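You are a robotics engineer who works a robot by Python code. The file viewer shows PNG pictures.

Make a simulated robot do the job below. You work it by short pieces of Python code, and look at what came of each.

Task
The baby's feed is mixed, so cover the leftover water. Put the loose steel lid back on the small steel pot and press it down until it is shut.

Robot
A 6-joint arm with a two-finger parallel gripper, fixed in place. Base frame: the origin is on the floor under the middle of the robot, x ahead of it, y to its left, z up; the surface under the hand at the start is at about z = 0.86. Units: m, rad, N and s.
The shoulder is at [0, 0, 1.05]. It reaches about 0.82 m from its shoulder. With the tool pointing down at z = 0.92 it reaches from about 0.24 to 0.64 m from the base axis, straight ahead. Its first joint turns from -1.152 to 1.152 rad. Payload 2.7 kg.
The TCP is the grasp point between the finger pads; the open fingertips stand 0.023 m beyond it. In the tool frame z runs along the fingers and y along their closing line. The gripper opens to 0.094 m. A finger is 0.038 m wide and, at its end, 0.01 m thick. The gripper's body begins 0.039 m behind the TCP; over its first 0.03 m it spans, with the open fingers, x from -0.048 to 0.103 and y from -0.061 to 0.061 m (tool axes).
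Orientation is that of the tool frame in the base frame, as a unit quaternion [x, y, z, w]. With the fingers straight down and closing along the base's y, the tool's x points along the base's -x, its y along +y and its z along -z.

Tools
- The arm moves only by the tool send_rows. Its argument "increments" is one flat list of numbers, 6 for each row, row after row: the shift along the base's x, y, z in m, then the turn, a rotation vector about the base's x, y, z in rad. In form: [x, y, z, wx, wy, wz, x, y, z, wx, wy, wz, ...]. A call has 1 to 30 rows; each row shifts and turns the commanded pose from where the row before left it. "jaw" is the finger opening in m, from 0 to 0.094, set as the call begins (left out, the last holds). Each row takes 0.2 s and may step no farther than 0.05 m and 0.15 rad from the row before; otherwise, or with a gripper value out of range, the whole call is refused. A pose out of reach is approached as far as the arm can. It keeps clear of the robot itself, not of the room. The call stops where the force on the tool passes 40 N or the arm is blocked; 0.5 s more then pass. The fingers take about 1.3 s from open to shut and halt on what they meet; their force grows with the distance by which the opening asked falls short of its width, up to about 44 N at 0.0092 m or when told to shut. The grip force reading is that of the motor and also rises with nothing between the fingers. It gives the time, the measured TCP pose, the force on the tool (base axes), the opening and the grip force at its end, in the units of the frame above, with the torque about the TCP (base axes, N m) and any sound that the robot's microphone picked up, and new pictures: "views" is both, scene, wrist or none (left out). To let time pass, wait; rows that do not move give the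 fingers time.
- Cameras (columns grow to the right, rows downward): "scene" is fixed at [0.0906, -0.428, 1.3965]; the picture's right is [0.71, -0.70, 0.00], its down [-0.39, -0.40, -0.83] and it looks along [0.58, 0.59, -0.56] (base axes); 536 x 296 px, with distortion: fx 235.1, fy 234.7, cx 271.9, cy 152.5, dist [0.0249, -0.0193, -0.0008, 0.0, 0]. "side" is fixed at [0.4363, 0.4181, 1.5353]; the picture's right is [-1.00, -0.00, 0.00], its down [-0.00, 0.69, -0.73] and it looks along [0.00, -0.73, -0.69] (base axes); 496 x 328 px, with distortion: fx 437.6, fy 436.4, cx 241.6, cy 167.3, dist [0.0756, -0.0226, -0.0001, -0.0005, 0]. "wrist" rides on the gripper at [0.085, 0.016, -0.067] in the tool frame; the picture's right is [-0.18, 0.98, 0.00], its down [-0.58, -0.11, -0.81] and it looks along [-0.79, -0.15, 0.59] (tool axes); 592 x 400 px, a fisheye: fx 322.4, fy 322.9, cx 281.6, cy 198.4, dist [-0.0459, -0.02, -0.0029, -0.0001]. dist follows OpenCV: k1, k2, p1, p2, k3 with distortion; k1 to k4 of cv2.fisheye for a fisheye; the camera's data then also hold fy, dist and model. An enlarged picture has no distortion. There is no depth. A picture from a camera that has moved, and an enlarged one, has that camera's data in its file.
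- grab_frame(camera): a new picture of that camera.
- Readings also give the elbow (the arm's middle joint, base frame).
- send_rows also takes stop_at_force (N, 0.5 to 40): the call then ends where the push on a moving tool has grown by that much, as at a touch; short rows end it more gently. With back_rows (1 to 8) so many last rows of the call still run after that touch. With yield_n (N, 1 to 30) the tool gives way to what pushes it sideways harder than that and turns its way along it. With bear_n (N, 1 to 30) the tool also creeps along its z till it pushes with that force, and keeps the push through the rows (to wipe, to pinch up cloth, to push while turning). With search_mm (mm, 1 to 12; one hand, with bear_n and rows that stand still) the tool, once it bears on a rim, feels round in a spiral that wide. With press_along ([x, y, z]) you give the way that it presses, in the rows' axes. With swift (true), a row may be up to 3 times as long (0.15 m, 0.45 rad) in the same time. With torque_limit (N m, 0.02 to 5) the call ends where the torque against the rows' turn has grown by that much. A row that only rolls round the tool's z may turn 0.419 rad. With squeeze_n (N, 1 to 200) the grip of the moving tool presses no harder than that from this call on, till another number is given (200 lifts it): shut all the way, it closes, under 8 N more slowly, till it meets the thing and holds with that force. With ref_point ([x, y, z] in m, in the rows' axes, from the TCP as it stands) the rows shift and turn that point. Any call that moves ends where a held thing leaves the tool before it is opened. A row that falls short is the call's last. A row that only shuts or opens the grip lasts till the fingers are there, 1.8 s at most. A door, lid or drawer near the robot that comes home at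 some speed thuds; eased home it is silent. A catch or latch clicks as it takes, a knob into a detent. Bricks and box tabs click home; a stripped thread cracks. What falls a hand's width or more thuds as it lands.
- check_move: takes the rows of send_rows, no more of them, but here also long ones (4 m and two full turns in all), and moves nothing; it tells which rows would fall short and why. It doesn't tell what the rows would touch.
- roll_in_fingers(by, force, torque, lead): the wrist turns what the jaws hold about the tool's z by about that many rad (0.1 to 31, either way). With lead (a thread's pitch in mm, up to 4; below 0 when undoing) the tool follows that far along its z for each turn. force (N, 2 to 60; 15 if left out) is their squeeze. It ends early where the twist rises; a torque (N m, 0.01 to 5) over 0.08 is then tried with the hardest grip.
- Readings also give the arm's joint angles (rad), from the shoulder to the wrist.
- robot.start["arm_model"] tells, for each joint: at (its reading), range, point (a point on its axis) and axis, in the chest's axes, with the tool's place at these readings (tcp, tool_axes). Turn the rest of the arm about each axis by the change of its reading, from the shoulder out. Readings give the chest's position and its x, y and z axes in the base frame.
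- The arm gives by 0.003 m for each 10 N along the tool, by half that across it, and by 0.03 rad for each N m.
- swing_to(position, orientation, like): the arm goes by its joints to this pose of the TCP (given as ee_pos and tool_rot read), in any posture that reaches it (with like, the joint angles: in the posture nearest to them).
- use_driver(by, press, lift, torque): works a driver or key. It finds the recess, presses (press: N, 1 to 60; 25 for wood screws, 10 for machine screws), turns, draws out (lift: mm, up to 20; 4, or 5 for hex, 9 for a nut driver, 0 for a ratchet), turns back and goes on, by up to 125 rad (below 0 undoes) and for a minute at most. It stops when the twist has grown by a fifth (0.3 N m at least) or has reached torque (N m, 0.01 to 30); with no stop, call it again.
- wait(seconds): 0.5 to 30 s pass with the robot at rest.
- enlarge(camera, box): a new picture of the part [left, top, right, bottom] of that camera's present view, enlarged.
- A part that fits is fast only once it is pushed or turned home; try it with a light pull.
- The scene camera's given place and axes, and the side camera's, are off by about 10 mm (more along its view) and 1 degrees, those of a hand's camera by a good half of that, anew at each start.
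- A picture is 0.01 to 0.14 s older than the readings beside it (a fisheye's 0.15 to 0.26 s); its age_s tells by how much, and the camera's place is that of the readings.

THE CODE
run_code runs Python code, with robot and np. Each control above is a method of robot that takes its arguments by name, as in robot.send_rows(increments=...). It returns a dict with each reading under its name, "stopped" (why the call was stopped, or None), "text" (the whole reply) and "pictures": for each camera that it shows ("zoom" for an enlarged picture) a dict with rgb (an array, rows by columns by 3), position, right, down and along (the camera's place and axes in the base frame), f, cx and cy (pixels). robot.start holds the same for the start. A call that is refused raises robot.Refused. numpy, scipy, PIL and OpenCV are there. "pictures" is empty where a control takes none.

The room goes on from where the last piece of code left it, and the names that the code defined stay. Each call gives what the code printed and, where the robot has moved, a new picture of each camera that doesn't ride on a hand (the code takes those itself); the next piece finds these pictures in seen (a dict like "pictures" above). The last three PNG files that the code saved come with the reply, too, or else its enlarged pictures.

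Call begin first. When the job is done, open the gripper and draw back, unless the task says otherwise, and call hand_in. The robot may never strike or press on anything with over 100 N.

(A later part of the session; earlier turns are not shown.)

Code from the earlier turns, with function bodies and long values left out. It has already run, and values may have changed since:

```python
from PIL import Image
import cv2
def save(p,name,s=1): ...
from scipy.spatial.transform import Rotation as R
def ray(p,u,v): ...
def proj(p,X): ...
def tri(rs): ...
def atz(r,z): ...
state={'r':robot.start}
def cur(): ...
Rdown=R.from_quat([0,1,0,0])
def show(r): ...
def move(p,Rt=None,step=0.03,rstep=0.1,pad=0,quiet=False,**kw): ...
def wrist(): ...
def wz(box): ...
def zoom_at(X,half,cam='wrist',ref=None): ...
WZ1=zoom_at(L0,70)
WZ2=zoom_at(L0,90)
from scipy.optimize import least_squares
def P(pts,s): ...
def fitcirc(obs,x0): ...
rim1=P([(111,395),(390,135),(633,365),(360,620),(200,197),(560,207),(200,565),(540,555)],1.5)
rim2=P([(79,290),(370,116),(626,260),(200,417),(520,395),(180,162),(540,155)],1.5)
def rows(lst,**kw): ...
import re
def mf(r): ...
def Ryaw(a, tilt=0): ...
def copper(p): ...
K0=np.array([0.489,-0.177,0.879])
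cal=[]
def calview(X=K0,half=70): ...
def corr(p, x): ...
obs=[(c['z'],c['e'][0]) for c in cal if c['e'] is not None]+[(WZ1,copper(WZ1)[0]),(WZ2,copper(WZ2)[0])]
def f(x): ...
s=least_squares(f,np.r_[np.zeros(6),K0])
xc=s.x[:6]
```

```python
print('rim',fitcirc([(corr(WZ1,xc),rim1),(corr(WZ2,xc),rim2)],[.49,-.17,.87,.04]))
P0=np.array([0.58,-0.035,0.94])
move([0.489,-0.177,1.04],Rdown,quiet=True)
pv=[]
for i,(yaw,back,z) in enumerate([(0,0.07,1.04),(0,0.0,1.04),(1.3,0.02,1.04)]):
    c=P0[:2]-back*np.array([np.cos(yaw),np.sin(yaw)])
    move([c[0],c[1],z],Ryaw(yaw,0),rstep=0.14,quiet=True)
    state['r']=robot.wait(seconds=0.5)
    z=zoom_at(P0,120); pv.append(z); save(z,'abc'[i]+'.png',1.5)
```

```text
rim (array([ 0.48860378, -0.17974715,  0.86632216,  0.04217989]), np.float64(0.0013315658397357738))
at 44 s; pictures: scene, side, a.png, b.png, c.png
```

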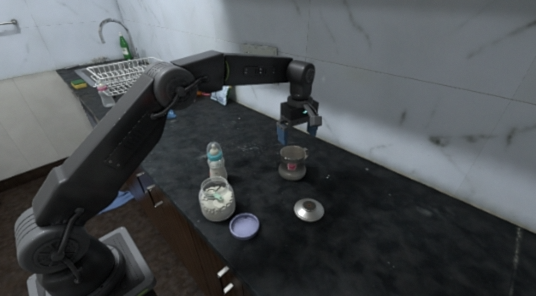

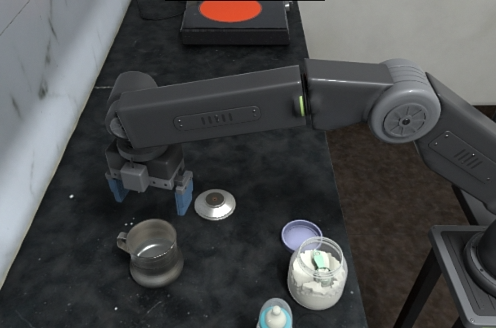

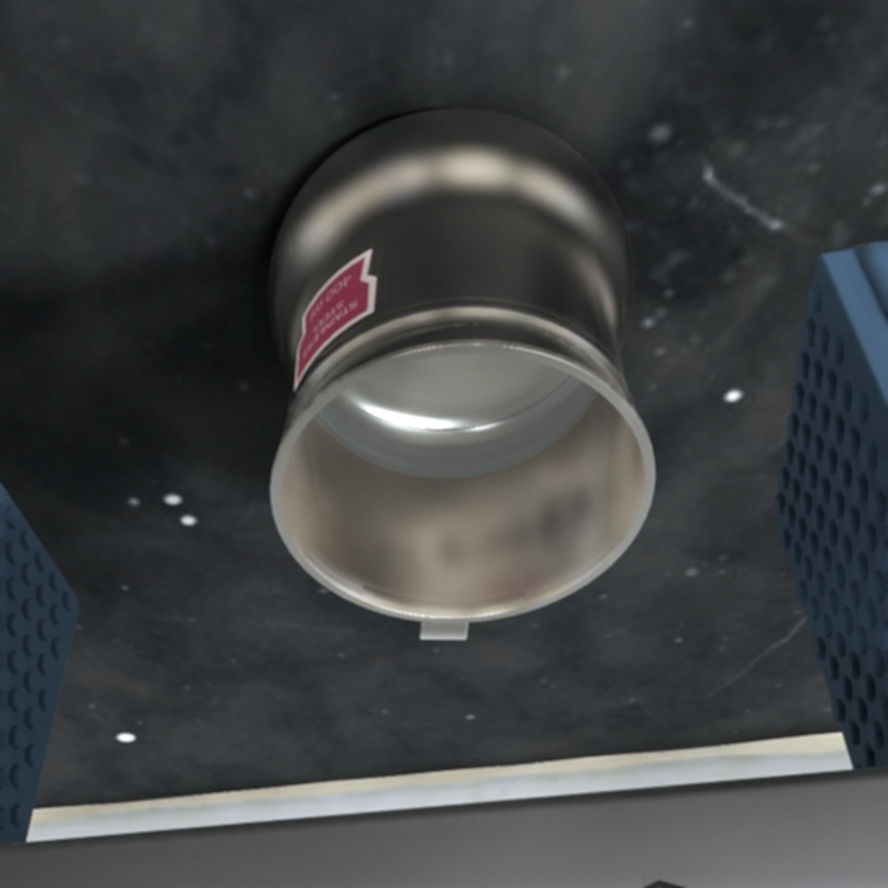

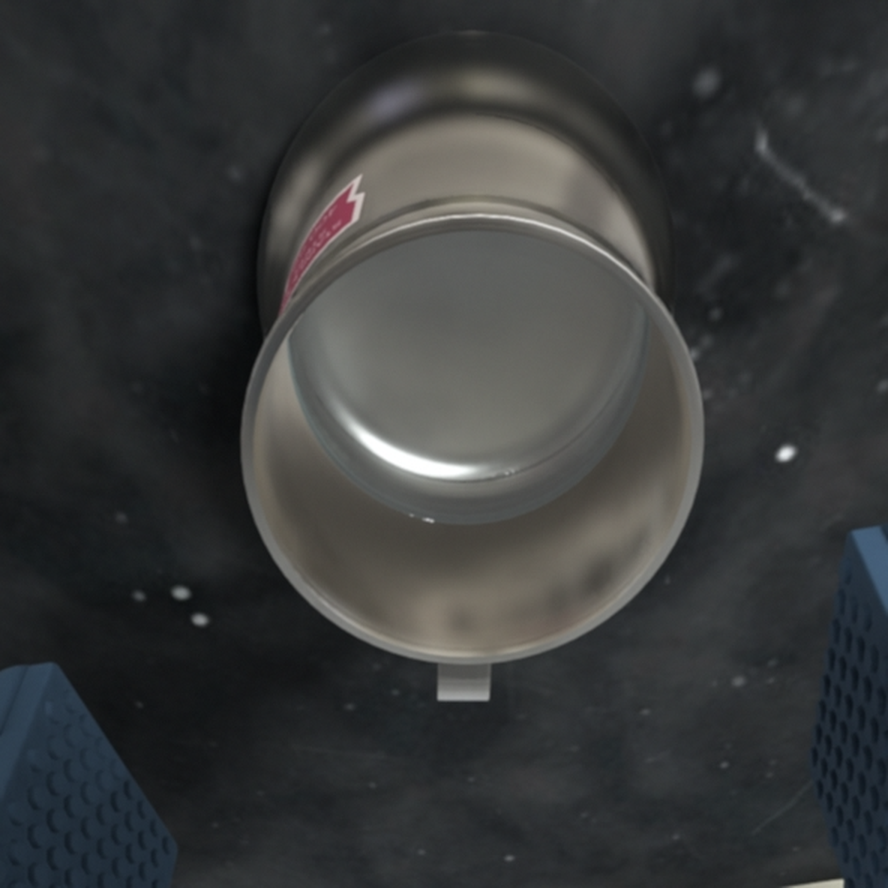

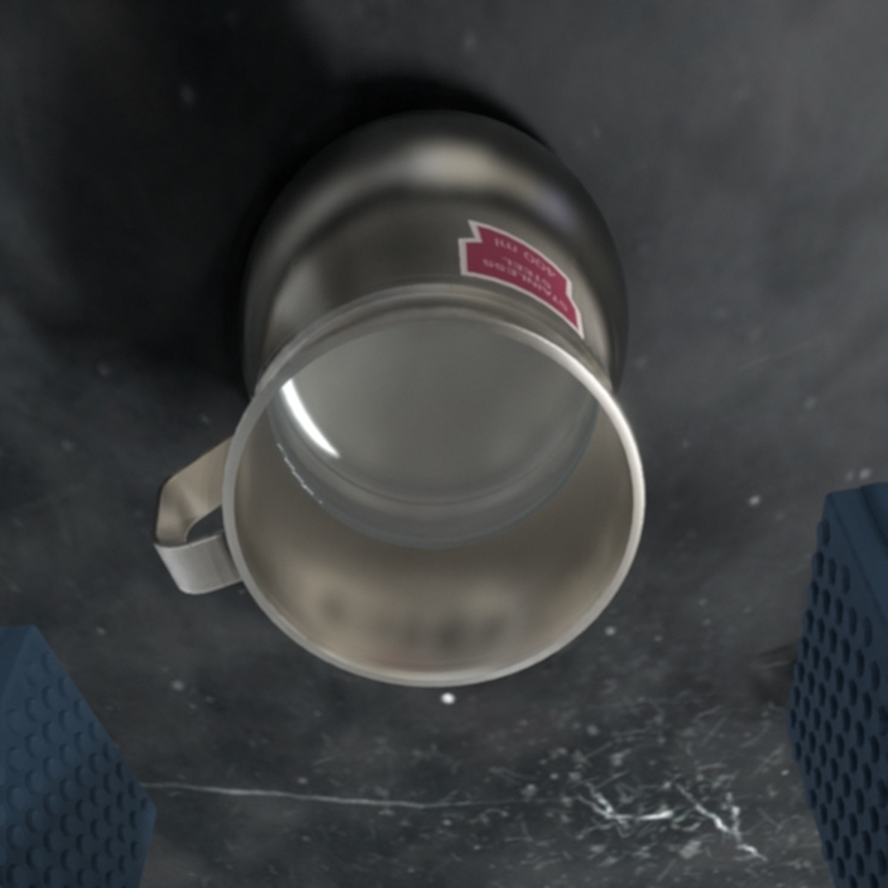

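```python
pr=[P([(270,497),(656,470),(450,620),(470,340),(320,582),(600,577),(320,393),(600,378)],1.5),
    P([(241,445),(704,435),(465,664),(470,214),(320,611),(620,610),(320,277),(620,262)],1.5),
    P([(222,505),(645,497),(430,686),(300,644),(560,645),(570,352),(280,376)],1.5)]
pc,err=fitcirc([(corr(p,xc),q) for p,q in zip(pv,pr)],[.58,-.035,.94,.04]); print(pc,err)
def circ(c,n=90):
    t=np.linspace(0,2*np.pi,n,endpoint=False); return np.stack([c[0]+c[3]*np.cos(t),c[1]+c[3]*np.sin(t),np.full(n,c[2])],1)
def overlay(p,cs,name,s=1.5,flip=False):
    im=cv2.resize(p['rgb'],None,fx=s,fy=s,interpolation=cv2.INTER_CUBIC)
    cols=[(255,0,0),(0,255,0),(0,200,255),(255,255,0)]
    for c,col in zip(cs,cols):
        for u,v in proj(p,circ(c)): cv2.circle(im,(int(round((u+.5)*s-.5)),int(round((v+.5)*s-.5))),1,col,-1)
    if flip: im=im[::-1,::-1]
    Image.fromarray(np.ascontiguousarray(im)).save(name)
for i in range(3):
    pts=np.array([atz(ray(corr(pv[i],xc),*q),pc[2]) for q in pr[i]])
    s_=least_squares(lambda x:np.hypot(pts[:,0]-x[0],pts[:,1]-x[1])-x[2],[.58,-.03,.04]); print(s_.x,np.abs(s_.fun).max())
    overlay(corr(pv[i],xc),[pc],'abc'[i]+'.png')
```

```text
[ 0.58539547 -0.03257385  0.946789    0.04146028] 0.0014669509854502716
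[ 0.58518841 -0.03169958  0.04163879] 0.0008294394993364415
[ 0.58598264 -0.03354308  0.04151332] 0.00024160646505493044
[ 0.58497689 -0.03256755  0.04125096] 0.0005608858463949651
at 44 s; pictures: a.png, b.png, c.png
```

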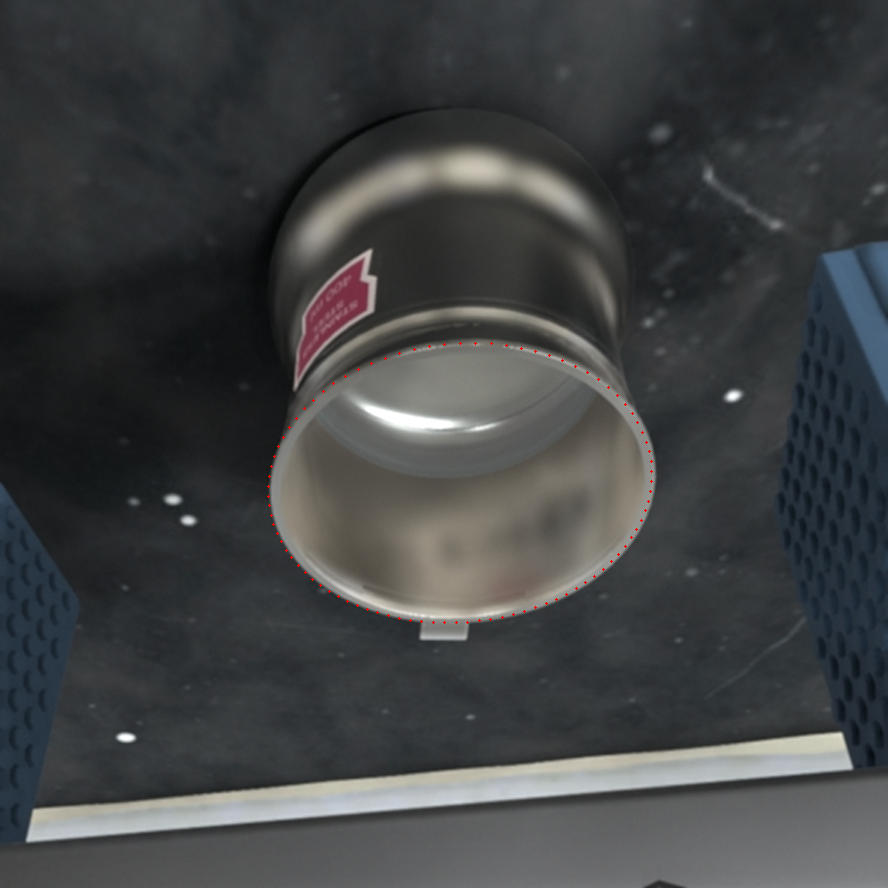

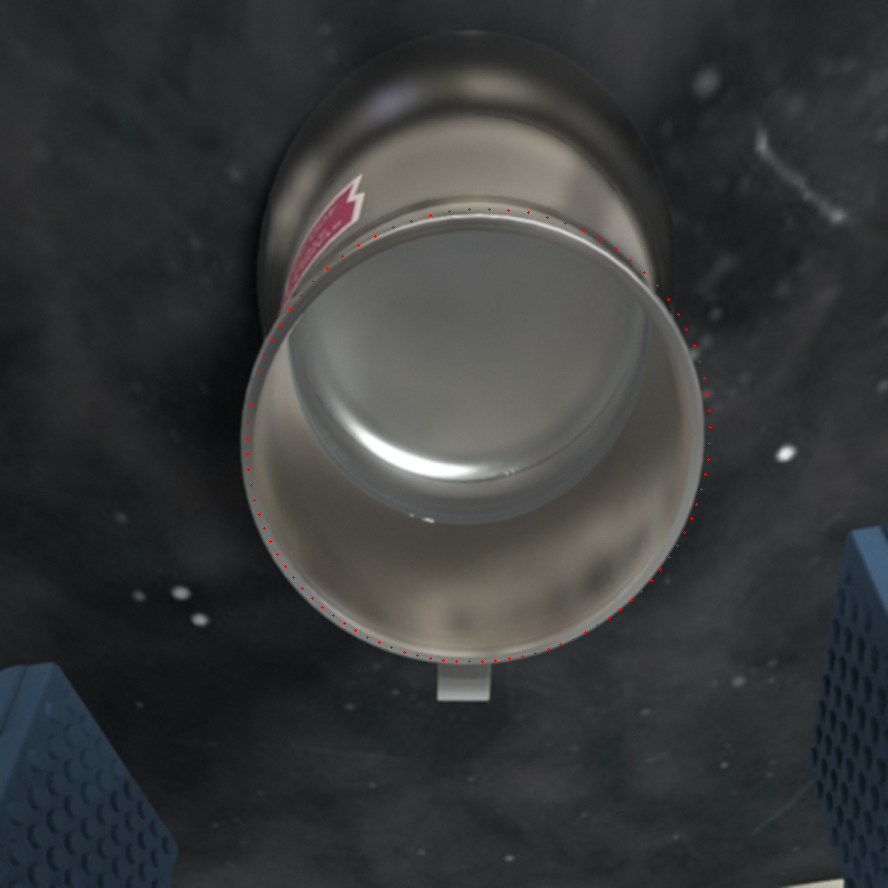

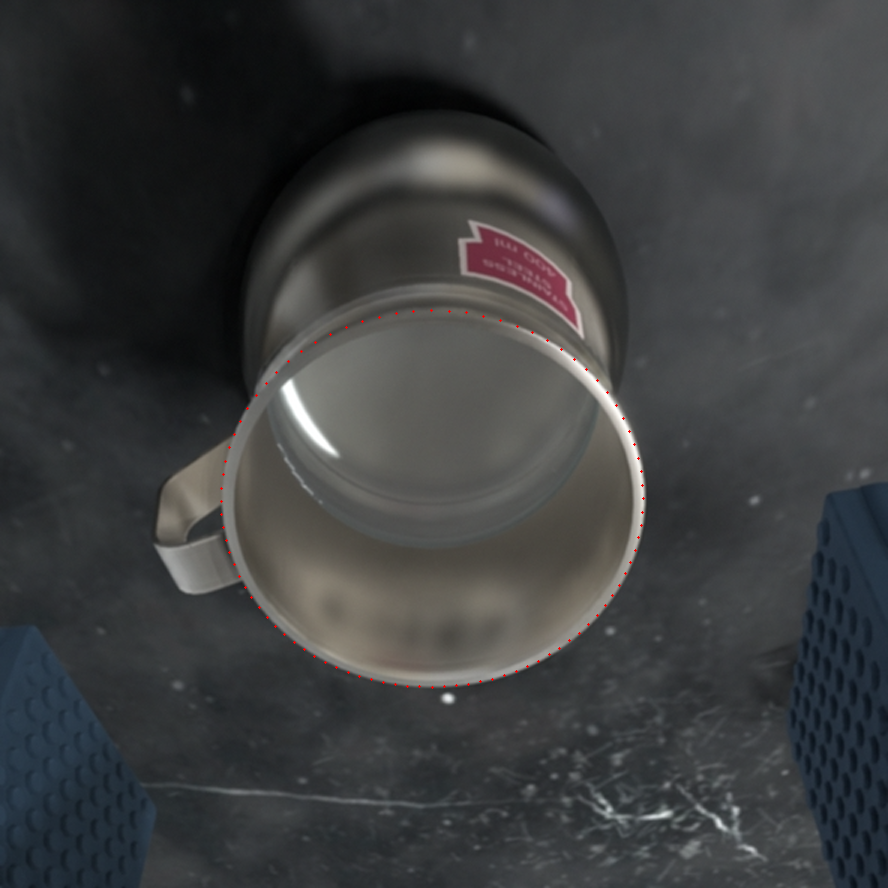

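```python
move([0.45,-0.2,1.04],Rdown,rstep=0.14,quiet=True)
move([0.40,-0.2,0.98],Ryaw(0,0.5),quiet=True)
r=move([0.40,-0.2,0.912],Ryaw(0,0.5),step=0.015,pad=2)
LZ=zoom_at([0.489,-0.18,0.868],80); save(LZ,'a.png',1.5)
overlay(corr(LZ,xc),[[.4894,-.1802,.866,.042],[.4894,-.1802,.8814,.0189],[.4894,-.1802,.860,.038]],'b.png',s=2,flip=True)
```

```text
{'stopped': None, 'time': 49.3, 'ee_pos': [0.3982, -0.2002, 0.9124], 'tool_rot': [-0.001, 0.969, 0.003, 0.247], 'wrist_force': [0.2, -0.2, -0.3], 'moment': [0.01, 0.01, 0.0], 'finger_gap': 0.0943, 'gripper_force': 0.1}
at 49 s; pictures: scene, side, a.png, b.png
```

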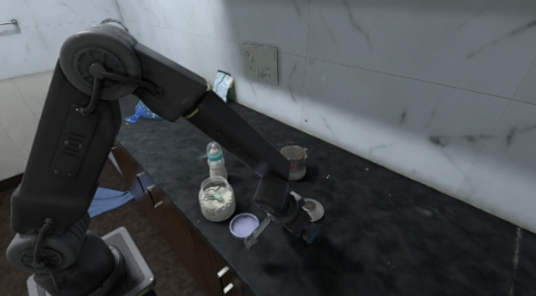

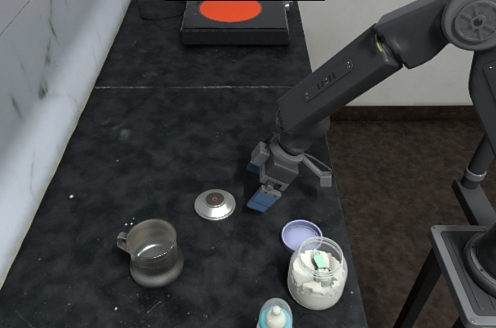

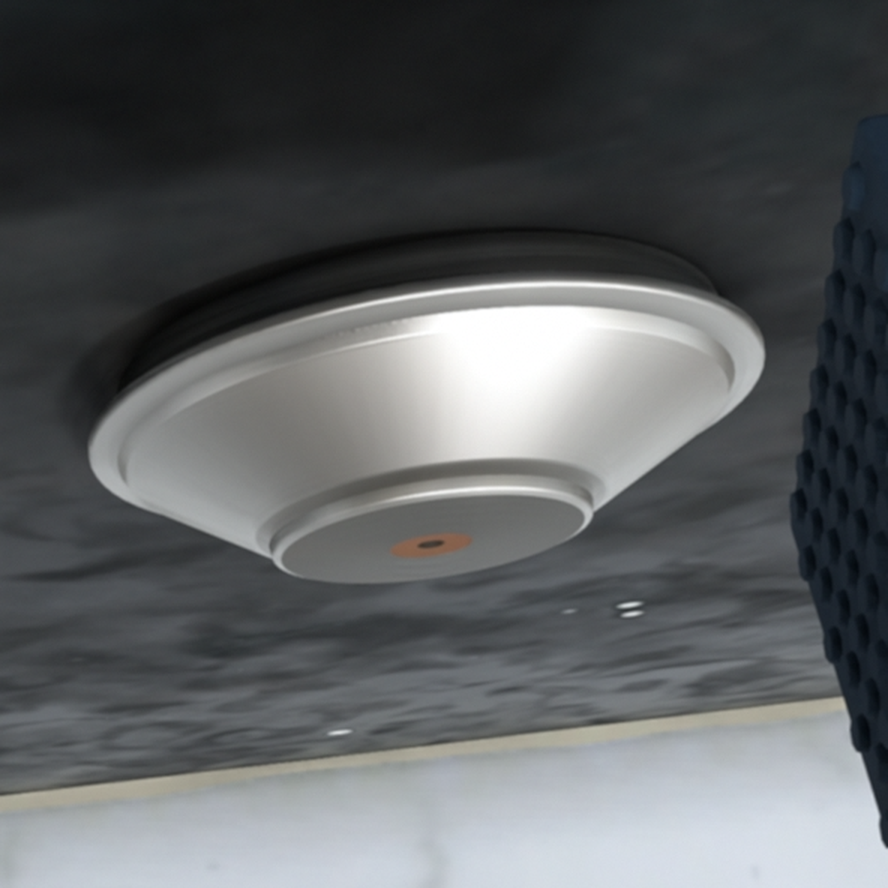

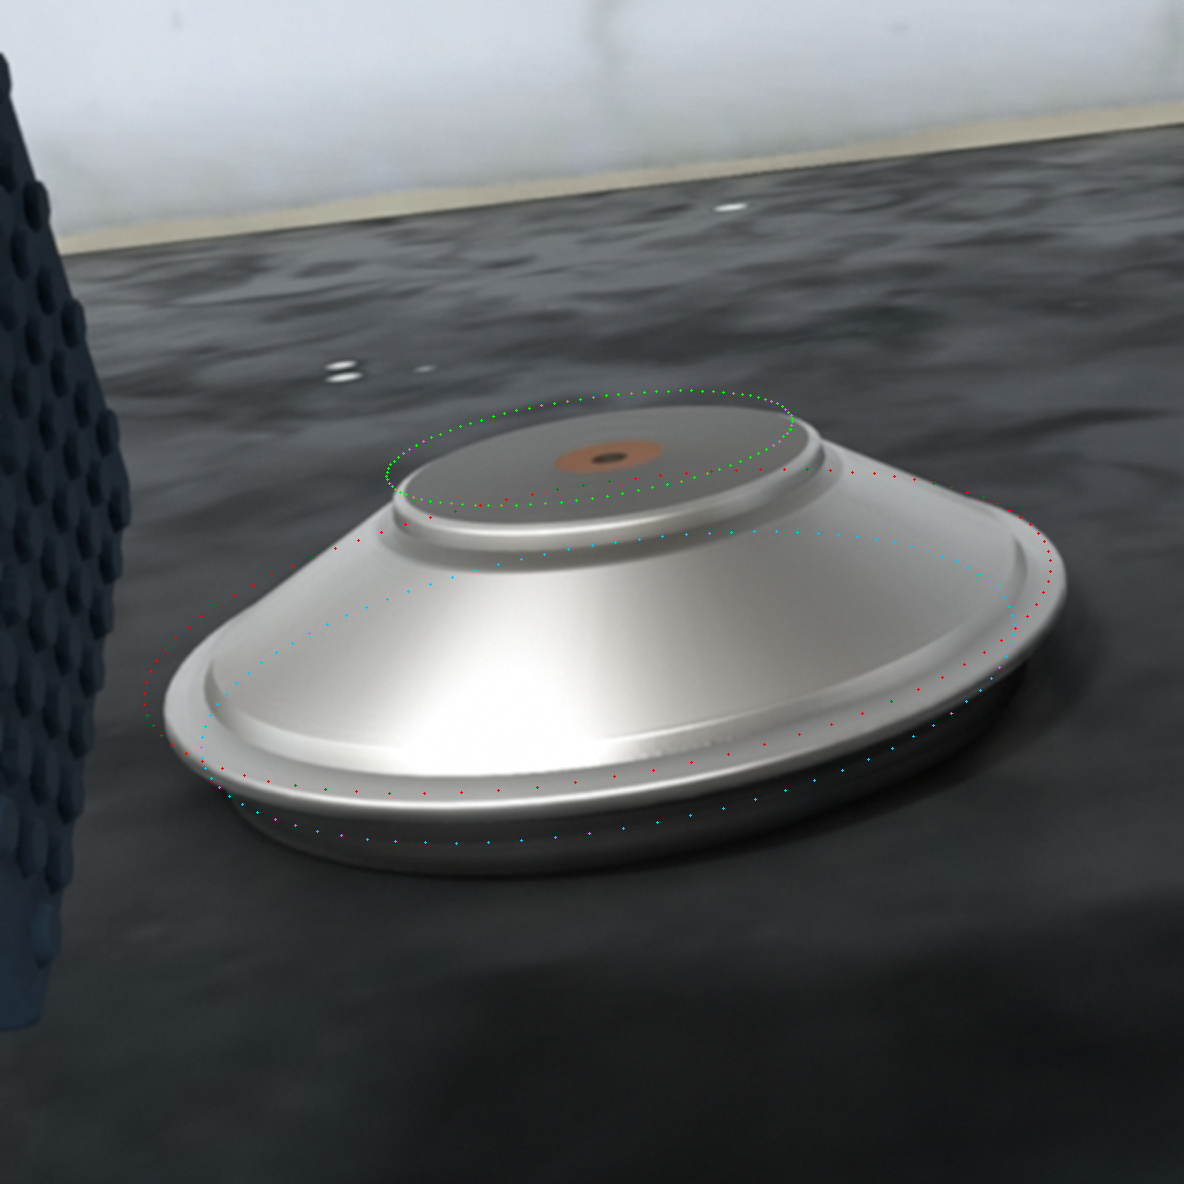

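```python
move([0.41,-0.195,0.96],Ryaw(0,0.3),quiet=True)
move([0.4894,-0.1802,0.95],Rdown,quiet=True)
r=move([0.4894,-0.1802,0.912],Rdown,step=0.01,pad=3)
print(r['joint angles'])
def knob_now(zk=0.882):
    ref=wrist()
    z=zoom_at([0.4894,-0.1802,zk],70,ref=ref); e=copper(z)
    X=atz(ray(corr(z,xc),*e[0]),zk)
    print('knob',X,'rel',X-cur()[0]); return ref,X
ref,X=knob_now()
overlay(corr(ref,xc),[[.4894,-.1802,.8667,.042],[.4894,-.1802,.882,.0189]],'a.png',s=2)
```

```text
{'stopped': None, 'time': 52.7, 'ee_pos': [0.4893, -0.1818, 0.9123], 'tool_rot': [-0.002, 1.0, 0.001, 0.003], 'wrist_force': [-0.5, 1.0, -0.1], 'moment': [0.02, 0.0, 0.03], 'finger_gap': 0.0943, 'gripper_force': 0.1}
[0.264, 0.792, 0.0, 1.429, 0.003, 0.918, -0.271]
knob [ 0.48772956 -0.17959498  0.882     ] rel [-0.00157044  0.00220502 -0.0303    ]
at 53 s; pictures: scene, side, a.png
```

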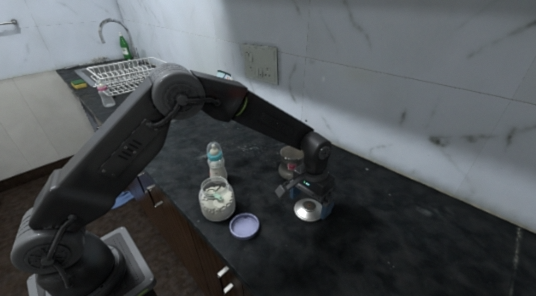

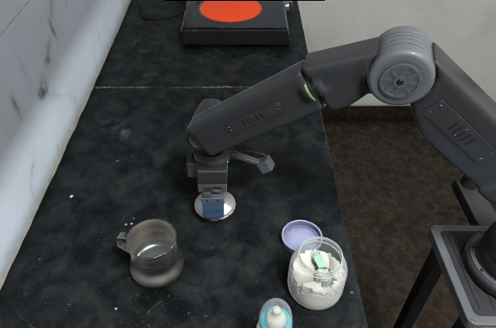

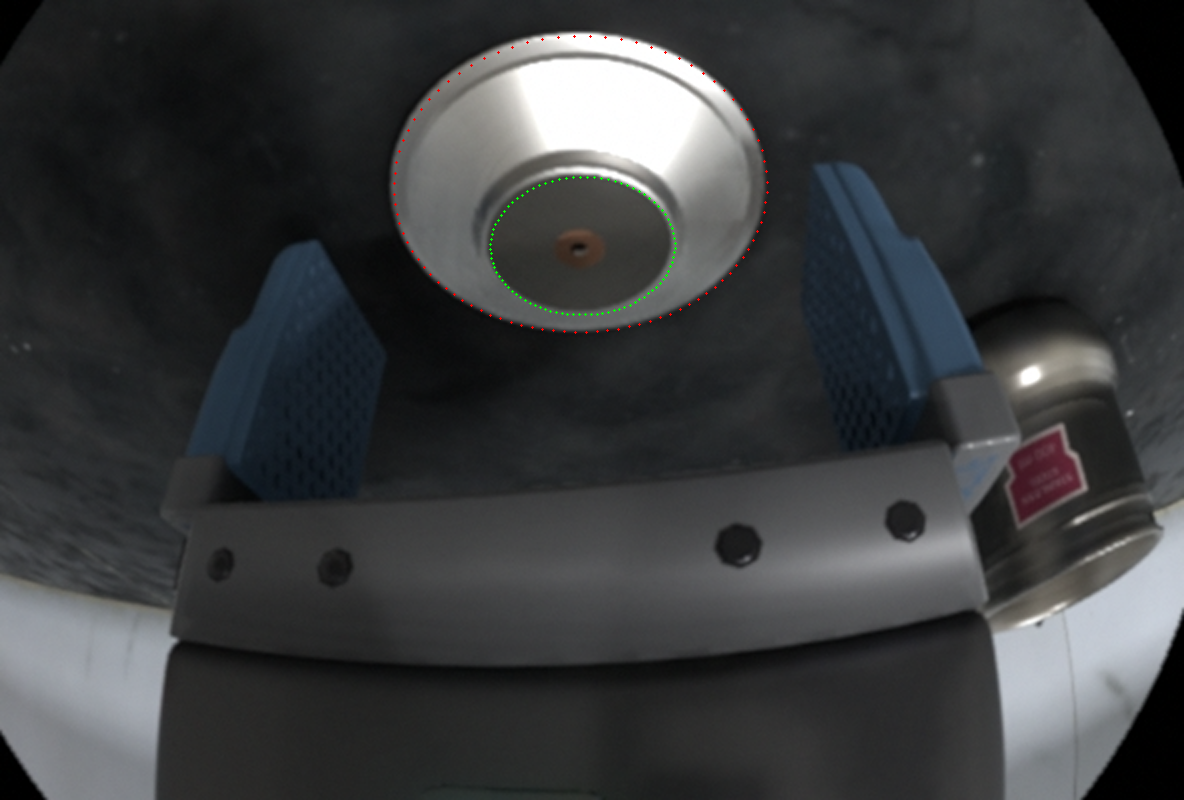

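```python
p0,R0=cur()
for q in P([(319,241),(386,355),(814,165),(801,297)],2):
    o,d=ray(corr(ref,xc),*q); o=R0.inv().apply(o-p0); d=R0.inv().apply(d)
    print(atz((o,d),0.023).round(4))
r=rows([[-0.0005,0.001,-0.005,0,-0.003,0.002],[0,0.0005,-0.005],[0,0,-0.005],[0,0,0],[0,0,0]]); show(r)
ref,X=knob_now()
overlay(corr(ref,xc),[[.4894,-.1802,.8667,.042],[.4894,-.1802,.882,.0189]],'a.png',s=2)
```

```text
[ 0.0208 -0.0471  0.023 ]
[-0.015  -0.0471  0.023 ]
[0.0212 0.0467 0.023 ]
[-0.0128  0.0463  0.023 ]
{'stopped': None, 'time': 53.8, 'ee_pos': [0.4893, -0.1798, 0.8958], 'tool_rot': [-0.002, 1.0, 0.001, 0.003], 'wrist_force': [0.2, -1.0, 0.7], 'moment': [0.04, 0.0, 0.0], 'finger_gap': 0.0943, 'gripper_force': 0.0}
Traceback (most recent call last):
  File "code14", line 7, in <module>
    ref,X=knob_now()
          ~~~~~~~~^^
  File "code13", line 9, in knob_now
    X=atz(ray(corr(z,xc),*e[0]),zk)
                          ~^^^
TypeError: 'NoneType' object is not subscriptable
at 54 s; pictures: scene, side, 108_zoom.png
```

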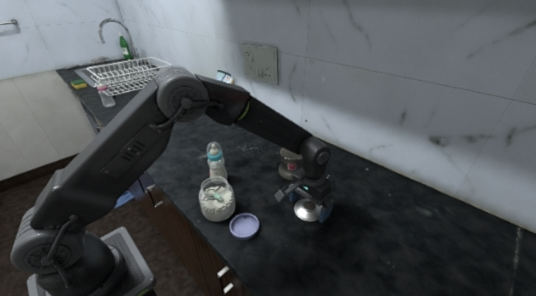

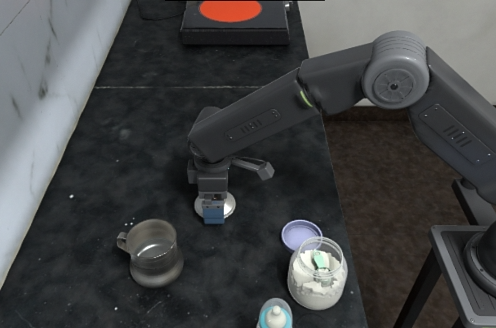

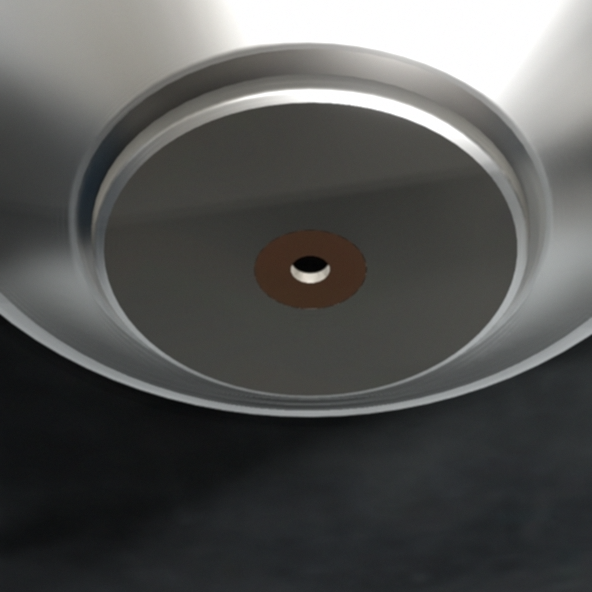

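```python
def copper(p):
    im=p['rgb'].astype(float)
    m=((im[...,0]-im[...,2])>18)&(im[...,0]>1.2*im[...,1])&(im[...,1]>im[...,2])
    n,l,st,c=cv2.connectedComponentsWithStats(m.astype(np.uint8))
    if n<2: return None
    i=1+np.argmax(st[1:,4])
    cs,_=cv2.findContours((l==i).astype(np.uint8),cv2.RETR_EXTERNAL,cv2.CHAIN_APPROX_NONE)
    if len(cs[0])<10: return None
    return cv2.fitEllipse(cs[0])
ref,X=knob_now()
overlay(corr(ref,xc),[[.4894,-.1802,.8667,.042],[.4894,-.1802,.882,.0189]],'a.png',s=2)
r=rows([[0,0,-0.003],[0,0,-0.003],[0,0,-0.002],[0,0,0],[0,0,0]]); show(r); print(mf(r))
ref,X=knob_now()
overlay(corr(ref,xc),[[.4894,-.1802,.8667,.042],[.4894,-.1802,.882,.0189]],'b.png',s=2)
```

```text
knob [ 0.48839352 -0.18094725  0.882     ] rel [-0.00090648 -0.00114725 -0.0138    ]
{'stopped': None, 'time': 54.9, 'ee_pos': [0.4893, -0.1816, 0.8878], 'tool_rot': [-0.002, 1.0, 0.001, 0.003], 'wrist_force': [0.1, 0.2, -0.4], 'moment': [0.02, -0.01, -0.01], 'finger_gap': 0.0943, 'gripper_force': 0.1}
[0.15, 0.2, -0.3]
knob [ 0.48671947 -0.1802888   0.882     ] rel [-0.00258053  0.0013112  -0.0058    ]
at 55 s; pictures: scene, side, a.png, b.png
```

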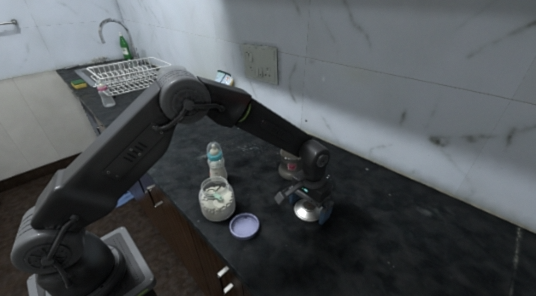

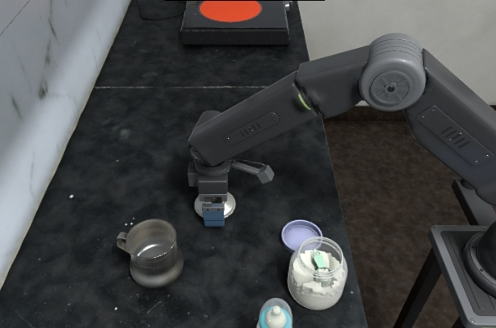

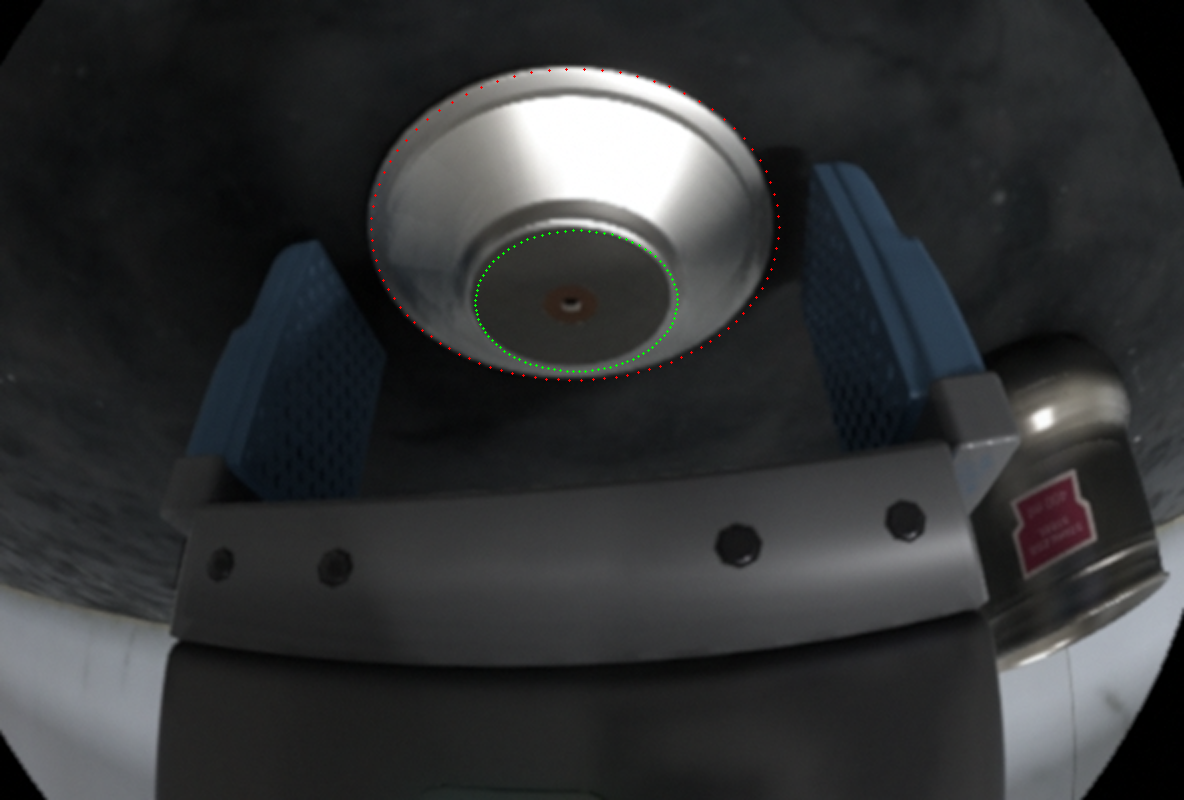

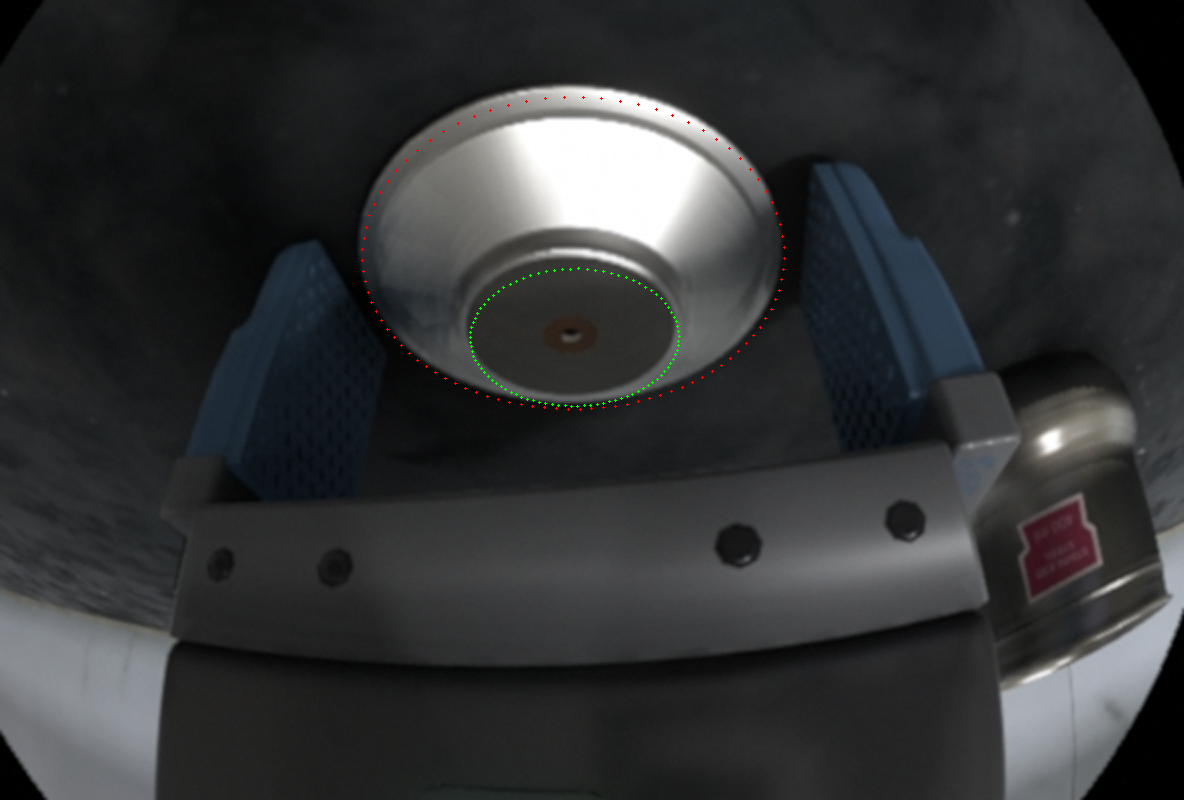

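```python
r=rows([[-0.001,0,-0.003],[0,0,0],[0,0,0],[0,0,0]]); print(r['ee_pos'],mf(r))
for i in range(8):
    r=rows([[0,0,-0.0007],[0,0,0],[0,0,0],[0,0,0],[0,0,0]])
    print(r['ee_pos'],mf(r),r['moment'])
    if mf(r)[2]>1.2: break
fz=mf(r)[2]
r=rows([[0,0,0.003+fz*0.0003],[0,0,0],[0,0,0],[0,0,0]]); print(r['ee_pos'],mf(r))
r=rows([[0,0,0]]*8,jaw=0.0,squeeze_n=14); show(r); print(mf(r))
ref,X=knob_now()
overlay(corr(ref,xc),[[.4894,-.1802,.8667,.042],[.4894,-.1802,.882,.0189]],'a.png',s=2)
```

```text
[0.4893, -0.1792, 0.884] [-0.17, 0.14, 0.33]
[0.488, -0.1797, 0.8844] [0.24, -0.26, 0.01] [-0.03, -0.02, -0.02]
[0.488, -0.1797, 0.8844] [0.37, 0.0, -0.28] [0.03, 0.0, 0.01]
[0.4883, -0.1798, 0.8846] [-0.03, 0.07, 0.42] [0.02, 0.02, 0.0]
[0.4884, -0.1798, 0.8845] [-0.58, 0.34, 1.51] [-0.04, 0.05, 0.02]
[0.4872, -0.1796, 0.8859] [0.11, 0.12, -0.4]
{'stopped': None, 'time': 63.9, 'ee_pos': [0.4872, -0.1796, 0.886], 'tool_rot': [-0.002, 1.0, 0.001, 0.003], 'wrist_force': [0.3, 0.1, 0.7], 'moment': [0.01, -0.04, 0.0], 'finger_gap': 0.083, 'gripper_force': 12.3}
[0.14, 0.03, 0.02]
knob [ 0.48783232 -0.18026181  0.882     ] rel [ 0.00063232 -0.00066181 -0.004     ]
at 64 s; pictures: scene, side, a.png
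```

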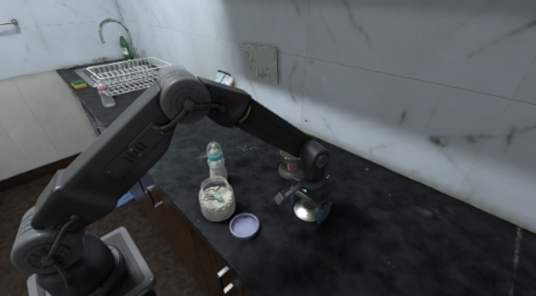

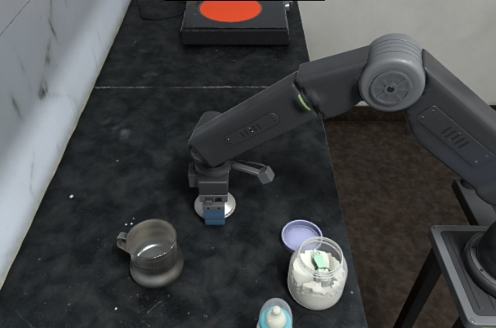

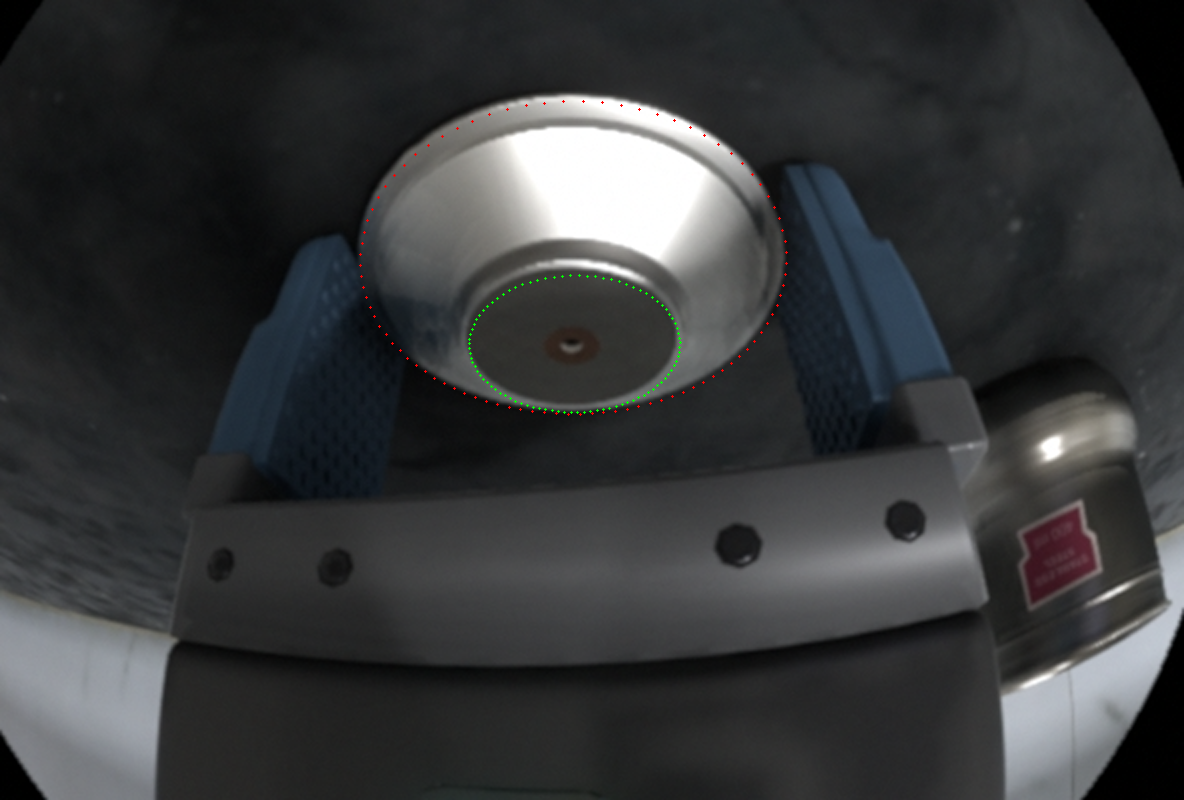

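```python
BOX=[160,20,420,240]
G0=wz(BOX); print(copper(G0))
r=rows([[0,0,0.003]]*5+[[0,0,0]]*3); show(r); print(mf(r))
G1=wz(BOX); print(copper(G1))
save(G0,'a.png',1.2); save(G1,'b.png',1.2)
save(zoom_at([0.49,-0.17,0.905],35,cam='scene'),'c.png',1.6)
```

```text
((280.95849609375, 412.6390686035156), (30.830739974975586, 48.98060989379883), 90.40442657470703)
{'stopped': None, 'time': 65.6, 'ee_pos': [0.4878, -0.1787, 0.9012], 'tool_rot': [-0.002, 1.0, 0.001, 0.003], 'wrist_force': [-0.7, 1.0, -0.5], 'moment': [0.04, 0.02, 0.02], 'finger_gap': 0.083, 'gripper_force': 12.3}
[0.51, -0.1, -0.56]
((280.90679931640625, 412.6690979003906), (31.0129451751709, 48.86862564086914), 90.37798309326172)
at 66 s; pictures: scene, side, a.png, b.png, c.png
```

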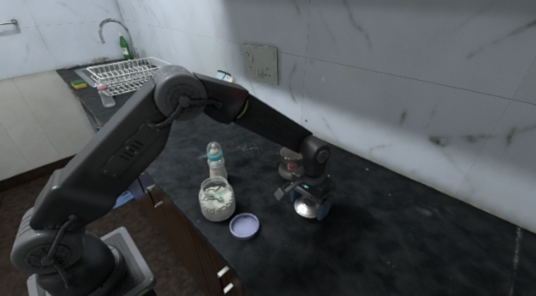

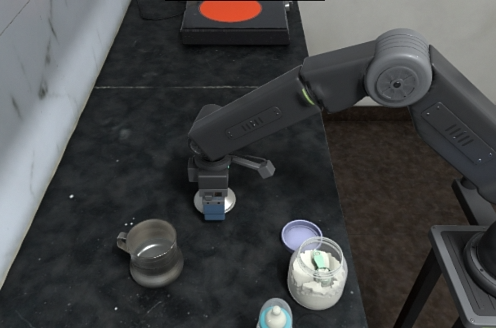

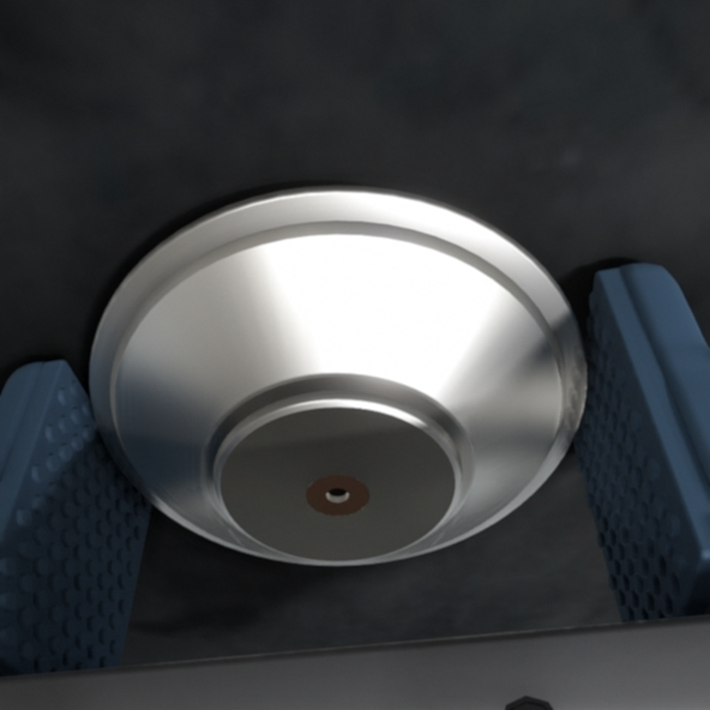

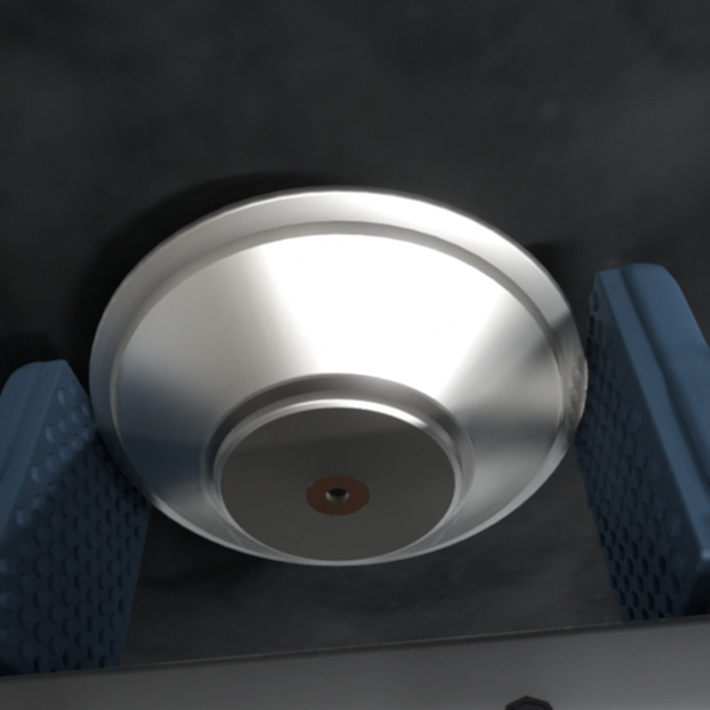

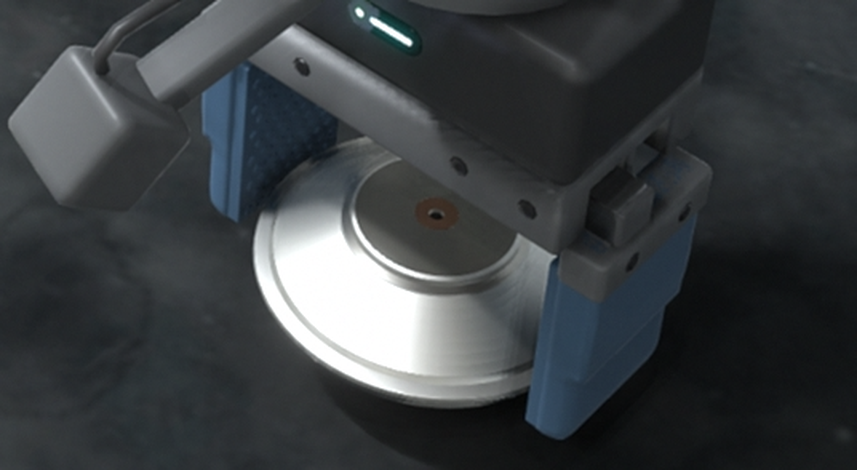

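```python
move([0.488,-0.179,1.01],step=0.015,quiet=True)
move([0.5845,-0.032,1.01],step=0.015,pad=1,quiet=True)
r=move([0.5845,-0.032,0.987],step=0.006,pad=3)
G2=wz(BOX); print(copper(G2))
p0,_=cur()
overlay(corr(G2,xc),[pc,[p0[0]+0.0006,p0[1]-0.0005,p0[2]-0.0193,.042]],'a.png',s=2)
save(zoom_at([0.585,-0.025,0.965],28,cam='scene'),'b.png',1.6)
save(zoom_at([0.585,-0.025,0.965],55,cam='side'),'c.png',1.6)
```

```text
{'stopped': None, 'time': 71.9, 'ee_pos': [0.583, -0.0323, 0.9866], 'tool_rot': [-0.002, 1.0, 0.001, 0.003], 'wrist_force': [0.0, 0.2, 0.6], 'moment': [-0.02, -0.02, -0.01], 'finger_gap': 0.083, 'gripper_force': 12.0}
((280.9966125488281, 412.7508544921875), (30.469053268432617, 48.822410583496094), 90.37908935546875)
at 72 s; pictures: scene, side, a.png, b.png, c.png
```

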